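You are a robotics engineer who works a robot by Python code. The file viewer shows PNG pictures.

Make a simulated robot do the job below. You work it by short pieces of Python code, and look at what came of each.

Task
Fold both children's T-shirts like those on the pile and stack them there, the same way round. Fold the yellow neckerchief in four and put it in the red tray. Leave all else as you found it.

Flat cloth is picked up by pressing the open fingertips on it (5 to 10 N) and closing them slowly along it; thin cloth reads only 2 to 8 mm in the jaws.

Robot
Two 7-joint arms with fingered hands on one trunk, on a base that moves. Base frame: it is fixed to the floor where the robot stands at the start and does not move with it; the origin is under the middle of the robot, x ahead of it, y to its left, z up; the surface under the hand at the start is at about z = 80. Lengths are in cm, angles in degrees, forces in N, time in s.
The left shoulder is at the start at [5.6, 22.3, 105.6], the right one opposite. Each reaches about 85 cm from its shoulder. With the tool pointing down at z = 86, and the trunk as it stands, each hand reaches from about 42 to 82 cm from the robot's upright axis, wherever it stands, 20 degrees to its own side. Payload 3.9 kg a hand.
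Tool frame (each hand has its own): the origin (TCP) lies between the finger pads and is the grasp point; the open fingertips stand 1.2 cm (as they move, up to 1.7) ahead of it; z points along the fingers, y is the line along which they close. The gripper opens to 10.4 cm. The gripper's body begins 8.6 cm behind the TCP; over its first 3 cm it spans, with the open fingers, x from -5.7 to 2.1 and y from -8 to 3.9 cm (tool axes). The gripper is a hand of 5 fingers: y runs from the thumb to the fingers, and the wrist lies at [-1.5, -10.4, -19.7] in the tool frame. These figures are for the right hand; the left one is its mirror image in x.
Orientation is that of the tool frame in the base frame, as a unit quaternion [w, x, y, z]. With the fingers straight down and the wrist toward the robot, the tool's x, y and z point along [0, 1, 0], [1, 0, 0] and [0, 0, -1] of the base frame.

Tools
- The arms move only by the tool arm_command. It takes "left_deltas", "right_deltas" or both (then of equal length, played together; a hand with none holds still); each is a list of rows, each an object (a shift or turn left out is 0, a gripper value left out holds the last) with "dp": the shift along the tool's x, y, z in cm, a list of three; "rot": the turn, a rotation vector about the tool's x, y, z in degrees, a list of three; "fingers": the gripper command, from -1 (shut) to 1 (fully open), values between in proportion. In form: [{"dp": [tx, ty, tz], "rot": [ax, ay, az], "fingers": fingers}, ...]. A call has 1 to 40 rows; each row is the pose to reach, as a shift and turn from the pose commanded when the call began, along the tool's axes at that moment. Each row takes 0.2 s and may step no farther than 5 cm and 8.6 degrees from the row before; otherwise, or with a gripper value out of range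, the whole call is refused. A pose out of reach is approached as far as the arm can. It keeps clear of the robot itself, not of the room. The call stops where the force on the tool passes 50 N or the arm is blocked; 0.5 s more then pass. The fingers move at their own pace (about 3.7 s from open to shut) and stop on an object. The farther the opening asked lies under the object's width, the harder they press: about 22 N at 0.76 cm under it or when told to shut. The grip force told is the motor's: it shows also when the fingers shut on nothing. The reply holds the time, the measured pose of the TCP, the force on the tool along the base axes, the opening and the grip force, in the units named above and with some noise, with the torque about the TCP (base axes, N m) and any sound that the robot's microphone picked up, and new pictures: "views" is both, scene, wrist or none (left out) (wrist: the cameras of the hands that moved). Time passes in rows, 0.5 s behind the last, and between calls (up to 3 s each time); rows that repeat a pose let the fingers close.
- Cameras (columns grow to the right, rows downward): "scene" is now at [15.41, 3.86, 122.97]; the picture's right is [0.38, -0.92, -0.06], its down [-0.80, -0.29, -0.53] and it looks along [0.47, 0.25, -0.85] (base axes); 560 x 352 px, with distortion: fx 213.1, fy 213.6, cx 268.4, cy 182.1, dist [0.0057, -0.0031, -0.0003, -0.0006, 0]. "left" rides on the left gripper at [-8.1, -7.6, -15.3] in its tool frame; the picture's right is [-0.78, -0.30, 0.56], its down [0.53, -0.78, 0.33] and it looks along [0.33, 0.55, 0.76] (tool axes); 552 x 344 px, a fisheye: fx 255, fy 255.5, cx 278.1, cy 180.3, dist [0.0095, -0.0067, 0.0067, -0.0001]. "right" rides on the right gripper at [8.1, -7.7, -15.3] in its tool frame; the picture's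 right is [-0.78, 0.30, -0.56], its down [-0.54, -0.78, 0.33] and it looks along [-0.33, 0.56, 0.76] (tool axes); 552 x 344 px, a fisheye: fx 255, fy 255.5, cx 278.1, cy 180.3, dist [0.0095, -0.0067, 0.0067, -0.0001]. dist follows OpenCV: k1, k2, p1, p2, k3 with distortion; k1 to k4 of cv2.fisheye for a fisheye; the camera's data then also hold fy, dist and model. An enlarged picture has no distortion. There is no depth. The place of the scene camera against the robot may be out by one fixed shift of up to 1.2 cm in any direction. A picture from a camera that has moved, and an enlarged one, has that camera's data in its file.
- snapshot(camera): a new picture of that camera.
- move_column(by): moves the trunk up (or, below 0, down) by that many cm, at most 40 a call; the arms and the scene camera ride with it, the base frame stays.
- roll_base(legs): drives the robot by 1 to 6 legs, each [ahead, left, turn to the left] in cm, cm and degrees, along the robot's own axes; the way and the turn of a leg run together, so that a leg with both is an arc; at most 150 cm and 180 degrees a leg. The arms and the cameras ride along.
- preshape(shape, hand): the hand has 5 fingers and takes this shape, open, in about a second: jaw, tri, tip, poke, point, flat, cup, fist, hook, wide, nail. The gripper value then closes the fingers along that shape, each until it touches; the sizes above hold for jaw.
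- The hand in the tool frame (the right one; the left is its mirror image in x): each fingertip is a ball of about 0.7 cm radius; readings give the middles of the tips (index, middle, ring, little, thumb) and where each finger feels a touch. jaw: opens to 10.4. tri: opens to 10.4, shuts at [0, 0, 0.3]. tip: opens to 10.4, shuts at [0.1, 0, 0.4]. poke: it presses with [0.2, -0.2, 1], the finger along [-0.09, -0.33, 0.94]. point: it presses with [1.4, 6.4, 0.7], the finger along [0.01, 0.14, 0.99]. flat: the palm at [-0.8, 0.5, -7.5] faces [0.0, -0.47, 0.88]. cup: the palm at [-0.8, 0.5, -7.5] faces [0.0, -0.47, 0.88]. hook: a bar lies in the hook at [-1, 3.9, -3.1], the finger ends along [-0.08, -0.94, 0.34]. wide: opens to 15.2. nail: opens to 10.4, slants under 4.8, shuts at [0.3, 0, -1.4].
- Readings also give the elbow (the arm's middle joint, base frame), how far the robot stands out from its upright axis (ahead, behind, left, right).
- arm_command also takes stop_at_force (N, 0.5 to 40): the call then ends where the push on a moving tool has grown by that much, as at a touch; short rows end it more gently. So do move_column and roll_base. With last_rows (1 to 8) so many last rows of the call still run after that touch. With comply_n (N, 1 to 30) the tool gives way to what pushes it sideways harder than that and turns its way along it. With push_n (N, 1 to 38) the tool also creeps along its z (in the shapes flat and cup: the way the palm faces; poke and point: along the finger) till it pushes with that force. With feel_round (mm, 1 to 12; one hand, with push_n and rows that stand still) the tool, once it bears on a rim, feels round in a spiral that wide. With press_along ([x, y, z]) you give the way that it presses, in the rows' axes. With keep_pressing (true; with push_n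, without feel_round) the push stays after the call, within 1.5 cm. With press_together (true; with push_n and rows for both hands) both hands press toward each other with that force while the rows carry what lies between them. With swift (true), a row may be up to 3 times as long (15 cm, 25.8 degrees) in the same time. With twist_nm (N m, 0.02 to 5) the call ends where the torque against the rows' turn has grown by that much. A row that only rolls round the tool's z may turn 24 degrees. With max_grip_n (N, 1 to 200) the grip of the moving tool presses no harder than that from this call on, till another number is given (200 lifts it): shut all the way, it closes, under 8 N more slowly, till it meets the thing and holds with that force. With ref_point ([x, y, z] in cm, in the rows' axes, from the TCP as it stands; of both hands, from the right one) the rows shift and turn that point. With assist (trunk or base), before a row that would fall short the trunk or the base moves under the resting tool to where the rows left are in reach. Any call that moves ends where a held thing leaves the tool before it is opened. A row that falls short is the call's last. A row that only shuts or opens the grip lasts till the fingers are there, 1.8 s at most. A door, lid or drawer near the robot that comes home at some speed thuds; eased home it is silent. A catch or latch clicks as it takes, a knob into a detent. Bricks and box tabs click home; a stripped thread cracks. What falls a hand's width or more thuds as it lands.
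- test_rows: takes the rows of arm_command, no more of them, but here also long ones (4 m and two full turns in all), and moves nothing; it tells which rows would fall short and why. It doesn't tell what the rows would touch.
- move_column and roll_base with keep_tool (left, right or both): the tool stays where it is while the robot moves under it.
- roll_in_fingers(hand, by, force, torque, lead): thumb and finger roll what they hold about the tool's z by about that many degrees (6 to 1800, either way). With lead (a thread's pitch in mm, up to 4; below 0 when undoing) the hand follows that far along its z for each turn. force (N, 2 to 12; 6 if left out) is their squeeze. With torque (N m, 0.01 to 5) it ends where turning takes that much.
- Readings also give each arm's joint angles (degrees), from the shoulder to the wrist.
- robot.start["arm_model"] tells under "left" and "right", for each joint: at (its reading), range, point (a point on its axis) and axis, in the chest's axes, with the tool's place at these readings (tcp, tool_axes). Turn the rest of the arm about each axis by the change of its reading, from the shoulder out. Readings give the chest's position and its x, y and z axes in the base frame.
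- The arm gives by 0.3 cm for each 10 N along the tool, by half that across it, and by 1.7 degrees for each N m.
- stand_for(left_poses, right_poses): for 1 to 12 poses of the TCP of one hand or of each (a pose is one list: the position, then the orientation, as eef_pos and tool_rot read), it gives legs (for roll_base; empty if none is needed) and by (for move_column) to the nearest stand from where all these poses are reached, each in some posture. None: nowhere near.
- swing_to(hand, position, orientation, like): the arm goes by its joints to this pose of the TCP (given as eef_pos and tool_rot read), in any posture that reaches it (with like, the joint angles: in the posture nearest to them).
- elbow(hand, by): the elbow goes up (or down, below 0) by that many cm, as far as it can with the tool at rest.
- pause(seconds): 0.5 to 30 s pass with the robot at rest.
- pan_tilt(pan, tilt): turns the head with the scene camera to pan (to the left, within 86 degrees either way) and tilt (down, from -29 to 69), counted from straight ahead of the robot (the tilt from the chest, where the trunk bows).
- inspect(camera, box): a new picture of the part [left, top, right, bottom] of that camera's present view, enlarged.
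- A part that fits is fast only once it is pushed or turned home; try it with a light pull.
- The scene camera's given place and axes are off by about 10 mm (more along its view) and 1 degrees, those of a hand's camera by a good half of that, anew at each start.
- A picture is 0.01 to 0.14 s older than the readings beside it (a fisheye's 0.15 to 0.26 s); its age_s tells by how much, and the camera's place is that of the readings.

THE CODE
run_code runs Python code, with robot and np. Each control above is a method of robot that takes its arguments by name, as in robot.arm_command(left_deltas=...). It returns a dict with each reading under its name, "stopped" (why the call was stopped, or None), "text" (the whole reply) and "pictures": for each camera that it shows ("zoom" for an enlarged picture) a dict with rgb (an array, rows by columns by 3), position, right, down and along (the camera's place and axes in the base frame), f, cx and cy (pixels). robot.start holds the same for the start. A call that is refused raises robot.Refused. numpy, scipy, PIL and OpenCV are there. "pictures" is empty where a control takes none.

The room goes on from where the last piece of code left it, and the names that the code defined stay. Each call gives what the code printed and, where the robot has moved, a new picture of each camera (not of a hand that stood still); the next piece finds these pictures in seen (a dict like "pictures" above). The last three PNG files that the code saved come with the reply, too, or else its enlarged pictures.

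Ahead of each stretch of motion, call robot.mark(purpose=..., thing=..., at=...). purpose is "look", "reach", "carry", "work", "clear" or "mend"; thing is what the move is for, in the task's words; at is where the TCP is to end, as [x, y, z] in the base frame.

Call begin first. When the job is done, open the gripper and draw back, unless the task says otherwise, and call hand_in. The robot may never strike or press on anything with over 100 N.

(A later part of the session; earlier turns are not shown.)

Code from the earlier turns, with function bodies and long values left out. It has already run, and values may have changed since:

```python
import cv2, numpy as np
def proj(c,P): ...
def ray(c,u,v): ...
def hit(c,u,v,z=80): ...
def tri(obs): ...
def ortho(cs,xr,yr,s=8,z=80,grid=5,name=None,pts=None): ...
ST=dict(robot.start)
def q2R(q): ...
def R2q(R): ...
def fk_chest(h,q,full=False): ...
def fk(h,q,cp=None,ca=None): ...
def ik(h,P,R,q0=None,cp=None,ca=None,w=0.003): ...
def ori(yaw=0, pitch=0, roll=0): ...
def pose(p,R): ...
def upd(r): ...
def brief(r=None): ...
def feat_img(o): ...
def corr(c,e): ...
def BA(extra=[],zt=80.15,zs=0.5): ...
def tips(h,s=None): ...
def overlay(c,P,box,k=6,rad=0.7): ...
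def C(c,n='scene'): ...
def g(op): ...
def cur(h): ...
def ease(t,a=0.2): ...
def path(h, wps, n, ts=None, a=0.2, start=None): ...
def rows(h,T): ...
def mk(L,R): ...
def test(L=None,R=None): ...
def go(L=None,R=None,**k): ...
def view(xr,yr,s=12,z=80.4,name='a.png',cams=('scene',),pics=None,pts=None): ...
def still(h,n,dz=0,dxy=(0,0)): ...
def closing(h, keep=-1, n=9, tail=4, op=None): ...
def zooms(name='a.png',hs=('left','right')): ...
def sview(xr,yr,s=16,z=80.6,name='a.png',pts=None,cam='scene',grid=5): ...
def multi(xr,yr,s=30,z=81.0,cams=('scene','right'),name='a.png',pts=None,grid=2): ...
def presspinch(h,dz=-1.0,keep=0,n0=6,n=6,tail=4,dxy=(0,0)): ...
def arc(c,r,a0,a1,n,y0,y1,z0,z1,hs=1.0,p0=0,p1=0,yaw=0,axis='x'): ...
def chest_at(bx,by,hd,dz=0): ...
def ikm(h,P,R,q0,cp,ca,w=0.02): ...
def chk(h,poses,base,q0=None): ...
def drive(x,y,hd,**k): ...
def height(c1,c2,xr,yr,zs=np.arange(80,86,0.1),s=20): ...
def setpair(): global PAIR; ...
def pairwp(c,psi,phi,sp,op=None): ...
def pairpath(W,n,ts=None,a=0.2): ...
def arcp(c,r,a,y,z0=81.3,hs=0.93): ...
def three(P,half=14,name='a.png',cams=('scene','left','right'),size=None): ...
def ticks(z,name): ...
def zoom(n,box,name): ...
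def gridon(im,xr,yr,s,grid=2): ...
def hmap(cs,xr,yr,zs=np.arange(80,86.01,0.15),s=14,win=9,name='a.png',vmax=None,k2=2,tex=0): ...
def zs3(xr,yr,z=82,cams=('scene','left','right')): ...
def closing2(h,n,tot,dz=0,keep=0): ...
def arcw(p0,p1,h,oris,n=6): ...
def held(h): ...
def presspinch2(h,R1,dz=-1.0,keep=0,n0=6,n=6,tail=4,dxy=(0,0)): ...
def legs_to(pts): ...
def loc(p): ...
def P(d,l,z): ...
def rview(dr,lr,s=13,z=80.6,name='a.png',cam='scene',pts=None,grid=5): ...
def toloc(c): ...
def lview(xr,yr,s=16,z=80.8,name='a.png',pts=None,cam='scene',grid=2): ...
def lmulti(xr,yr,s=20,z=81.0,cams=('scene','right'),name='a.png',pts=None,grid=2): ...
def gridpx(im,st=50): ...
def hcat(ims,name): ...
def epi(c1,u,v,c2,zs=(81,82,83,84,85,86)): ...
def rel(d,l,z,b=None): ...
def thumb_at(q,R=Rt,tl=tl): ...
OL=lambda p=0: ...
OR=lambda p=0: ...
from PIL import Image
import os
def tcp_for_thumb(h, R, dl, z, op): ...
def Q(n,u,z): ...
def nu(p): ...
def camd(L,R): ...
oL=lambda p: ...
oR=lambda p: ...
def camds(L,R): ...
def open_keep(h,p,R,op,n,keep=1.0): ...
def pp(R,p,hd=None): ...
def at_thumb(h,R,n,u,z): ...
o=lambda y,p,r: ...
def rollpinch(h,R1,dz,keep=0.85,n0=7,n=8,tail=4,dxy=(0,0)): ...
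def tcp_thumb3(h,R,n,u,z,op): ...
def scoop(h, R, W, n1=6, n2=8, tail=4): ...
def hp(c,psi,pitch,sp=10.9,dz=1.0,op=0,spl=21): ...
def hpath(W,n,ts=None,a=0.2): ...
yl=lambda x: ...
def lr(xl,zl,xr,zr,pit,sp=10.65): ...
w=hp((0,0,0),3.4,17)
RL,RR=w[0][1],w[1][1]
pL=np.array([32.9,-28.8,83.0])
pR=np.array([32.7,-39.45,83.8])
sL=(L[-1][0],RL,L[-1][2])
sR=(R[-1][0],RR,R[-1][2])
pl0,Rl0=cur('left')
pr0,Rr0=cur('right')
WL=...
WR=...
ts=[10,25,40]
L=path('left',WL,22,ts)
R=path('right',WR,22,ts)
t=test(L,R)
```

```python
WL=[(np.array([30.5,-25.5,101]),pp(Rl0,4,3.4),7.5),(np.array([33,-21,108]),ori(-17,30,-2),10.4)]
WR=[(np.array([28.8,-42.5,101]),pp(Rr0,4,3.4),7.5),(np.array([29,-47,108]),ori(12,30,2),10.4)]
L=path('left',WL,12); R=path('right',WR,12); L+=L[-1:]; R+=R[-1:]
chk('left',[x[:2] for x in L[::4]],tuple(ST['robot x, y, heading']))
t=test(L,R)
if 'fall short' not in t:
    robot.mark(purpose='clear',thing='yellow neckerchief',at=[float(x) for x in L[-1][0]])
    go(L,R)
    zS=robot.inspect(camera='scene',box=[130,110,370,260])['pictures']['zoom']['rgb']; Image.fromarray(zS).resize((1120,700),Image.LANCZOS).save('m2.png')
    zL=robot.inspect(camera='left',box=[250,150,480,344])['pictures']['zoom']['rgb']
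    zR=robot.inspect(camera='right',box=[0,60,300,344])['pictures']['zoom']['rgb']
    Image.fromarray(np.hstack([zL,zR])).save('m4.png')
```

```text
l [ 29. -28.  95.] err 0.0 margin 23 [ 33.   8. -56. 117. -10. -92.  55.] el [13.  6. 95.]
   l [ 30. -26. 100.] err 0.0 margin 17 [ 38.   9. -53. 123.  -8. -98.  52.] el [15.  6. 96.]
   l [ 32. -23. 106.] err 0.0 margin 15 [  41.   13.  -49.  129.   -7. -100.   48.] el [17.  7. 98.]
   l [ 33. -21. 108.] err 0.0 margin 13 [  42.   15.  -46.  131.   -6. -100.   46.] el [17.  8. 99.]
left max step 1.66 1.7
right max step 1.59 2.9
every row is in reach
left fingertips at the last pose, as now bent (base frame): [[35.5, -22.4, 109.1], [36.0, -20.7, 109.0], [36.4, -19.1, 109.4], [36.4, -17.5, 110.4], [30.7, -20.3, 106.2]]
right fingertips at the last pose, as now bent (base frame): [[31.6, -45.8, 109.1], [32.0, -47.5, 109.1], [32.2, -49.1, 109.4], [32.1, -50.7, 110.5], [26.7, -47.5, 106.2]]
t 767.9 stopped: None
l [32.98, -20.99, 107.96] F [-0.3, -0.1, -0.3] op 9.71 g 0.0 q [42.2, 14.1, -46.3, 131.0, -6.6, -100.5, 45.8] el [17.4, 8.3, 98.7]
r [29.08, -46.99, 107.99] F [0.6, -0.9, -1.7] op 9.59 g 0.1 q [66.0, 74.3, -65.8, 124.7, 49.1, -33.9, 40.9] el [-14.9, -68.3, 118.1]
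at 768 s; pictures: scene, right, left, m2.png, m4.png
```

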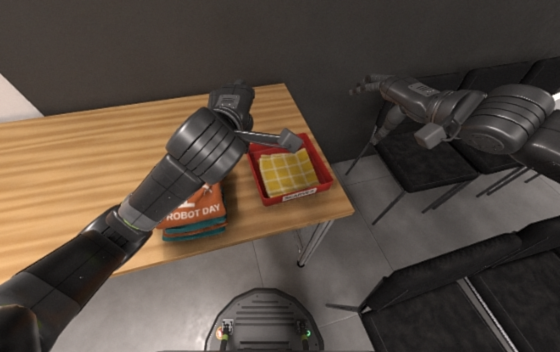

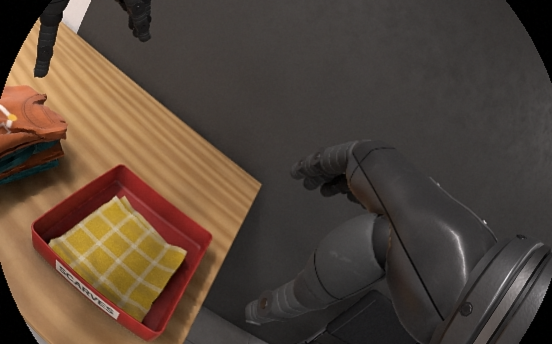

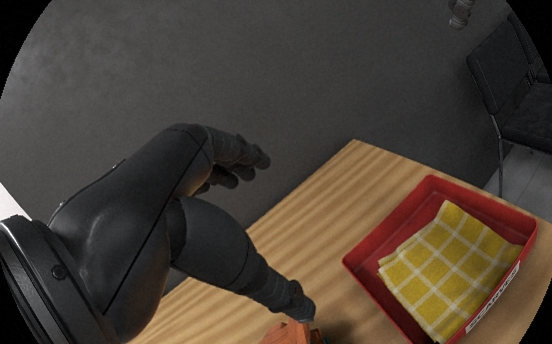

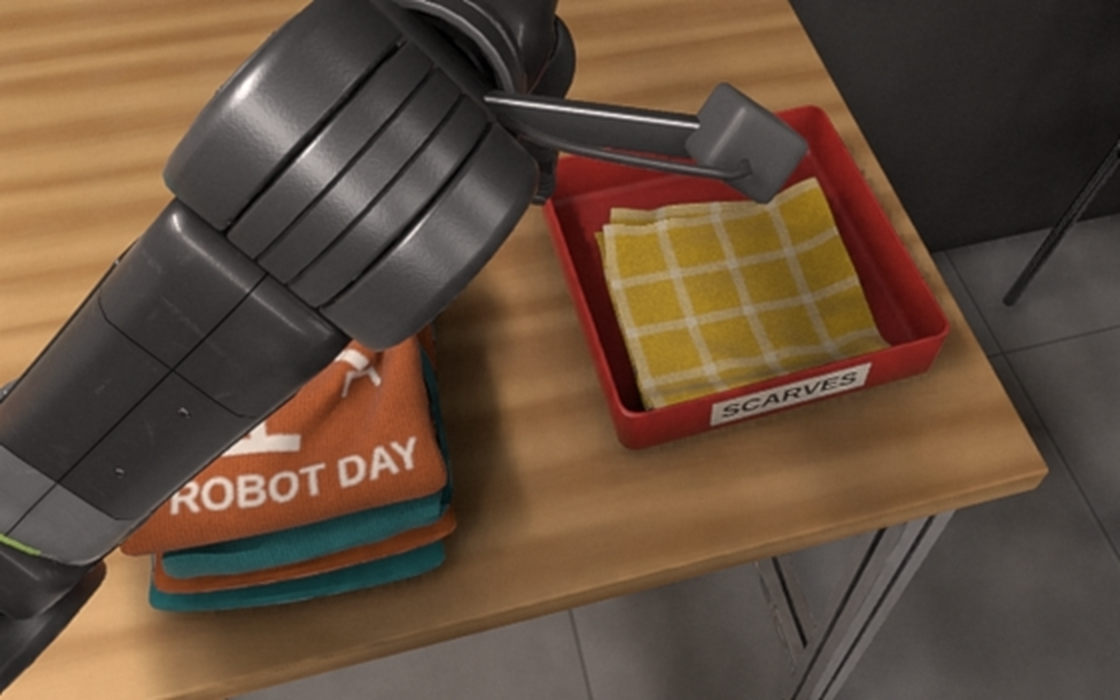

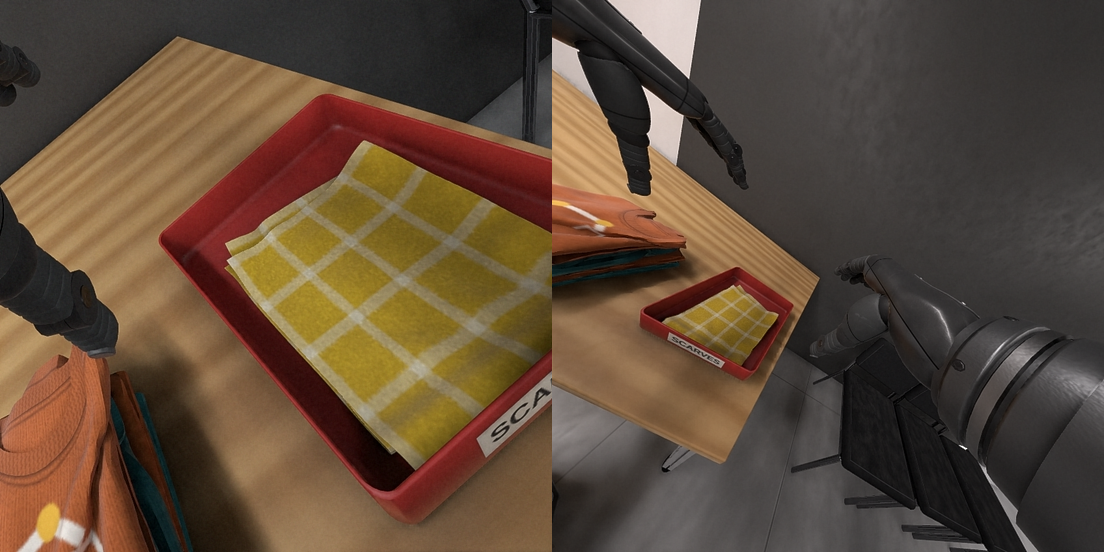

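```python
cs=multi((22,52),(-48,-20),s=20,z=81.0,cams=('scene','left','right'),name='m1.png',grid=2)
Image.open('m1.png').save('m3.png'); os.remove('m1.png')
a=robot.inspect(camera='right',box=[20,150,230,344])['pictures']['zoom']['rgb']
b=robot.inspect(camera='left',box=[340,160,552,344])['pictures']['zoom']['rgb']
Image.fromarray(np.hstack([a,b])).save('m4.png')
```

```text
at 773 s; pictures: m3.png, m4.png
```

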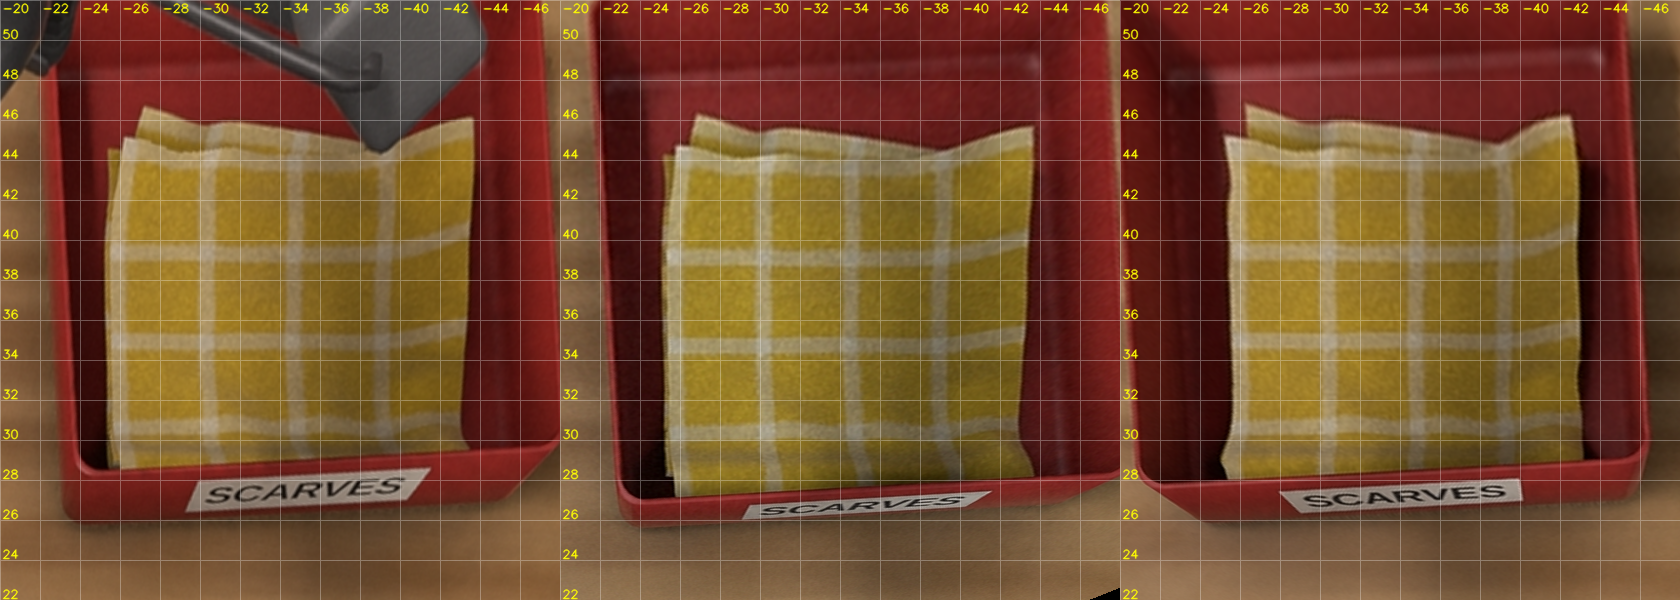

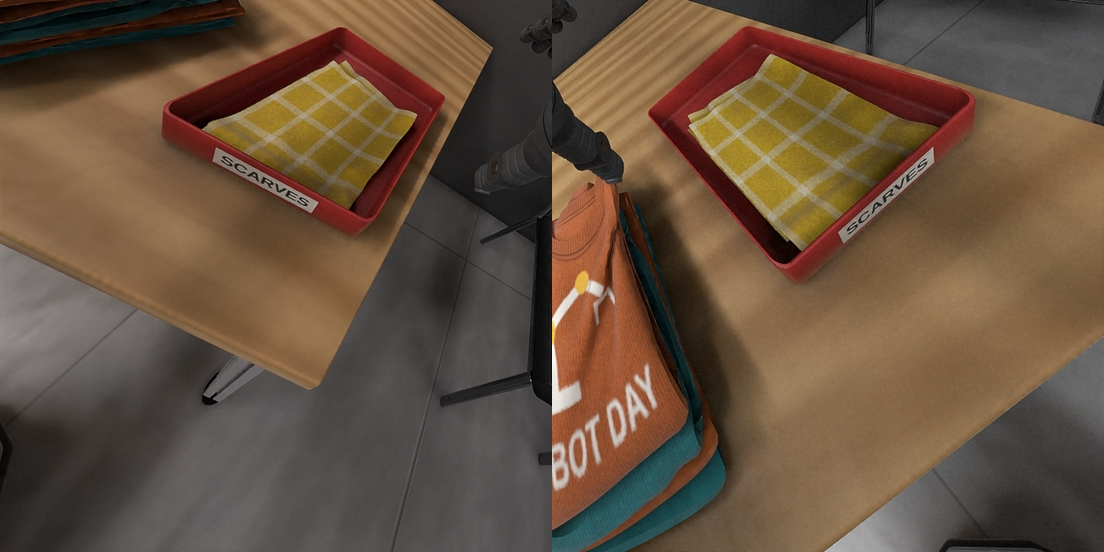

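Request:
hand_in()

```text
Handed in.
```

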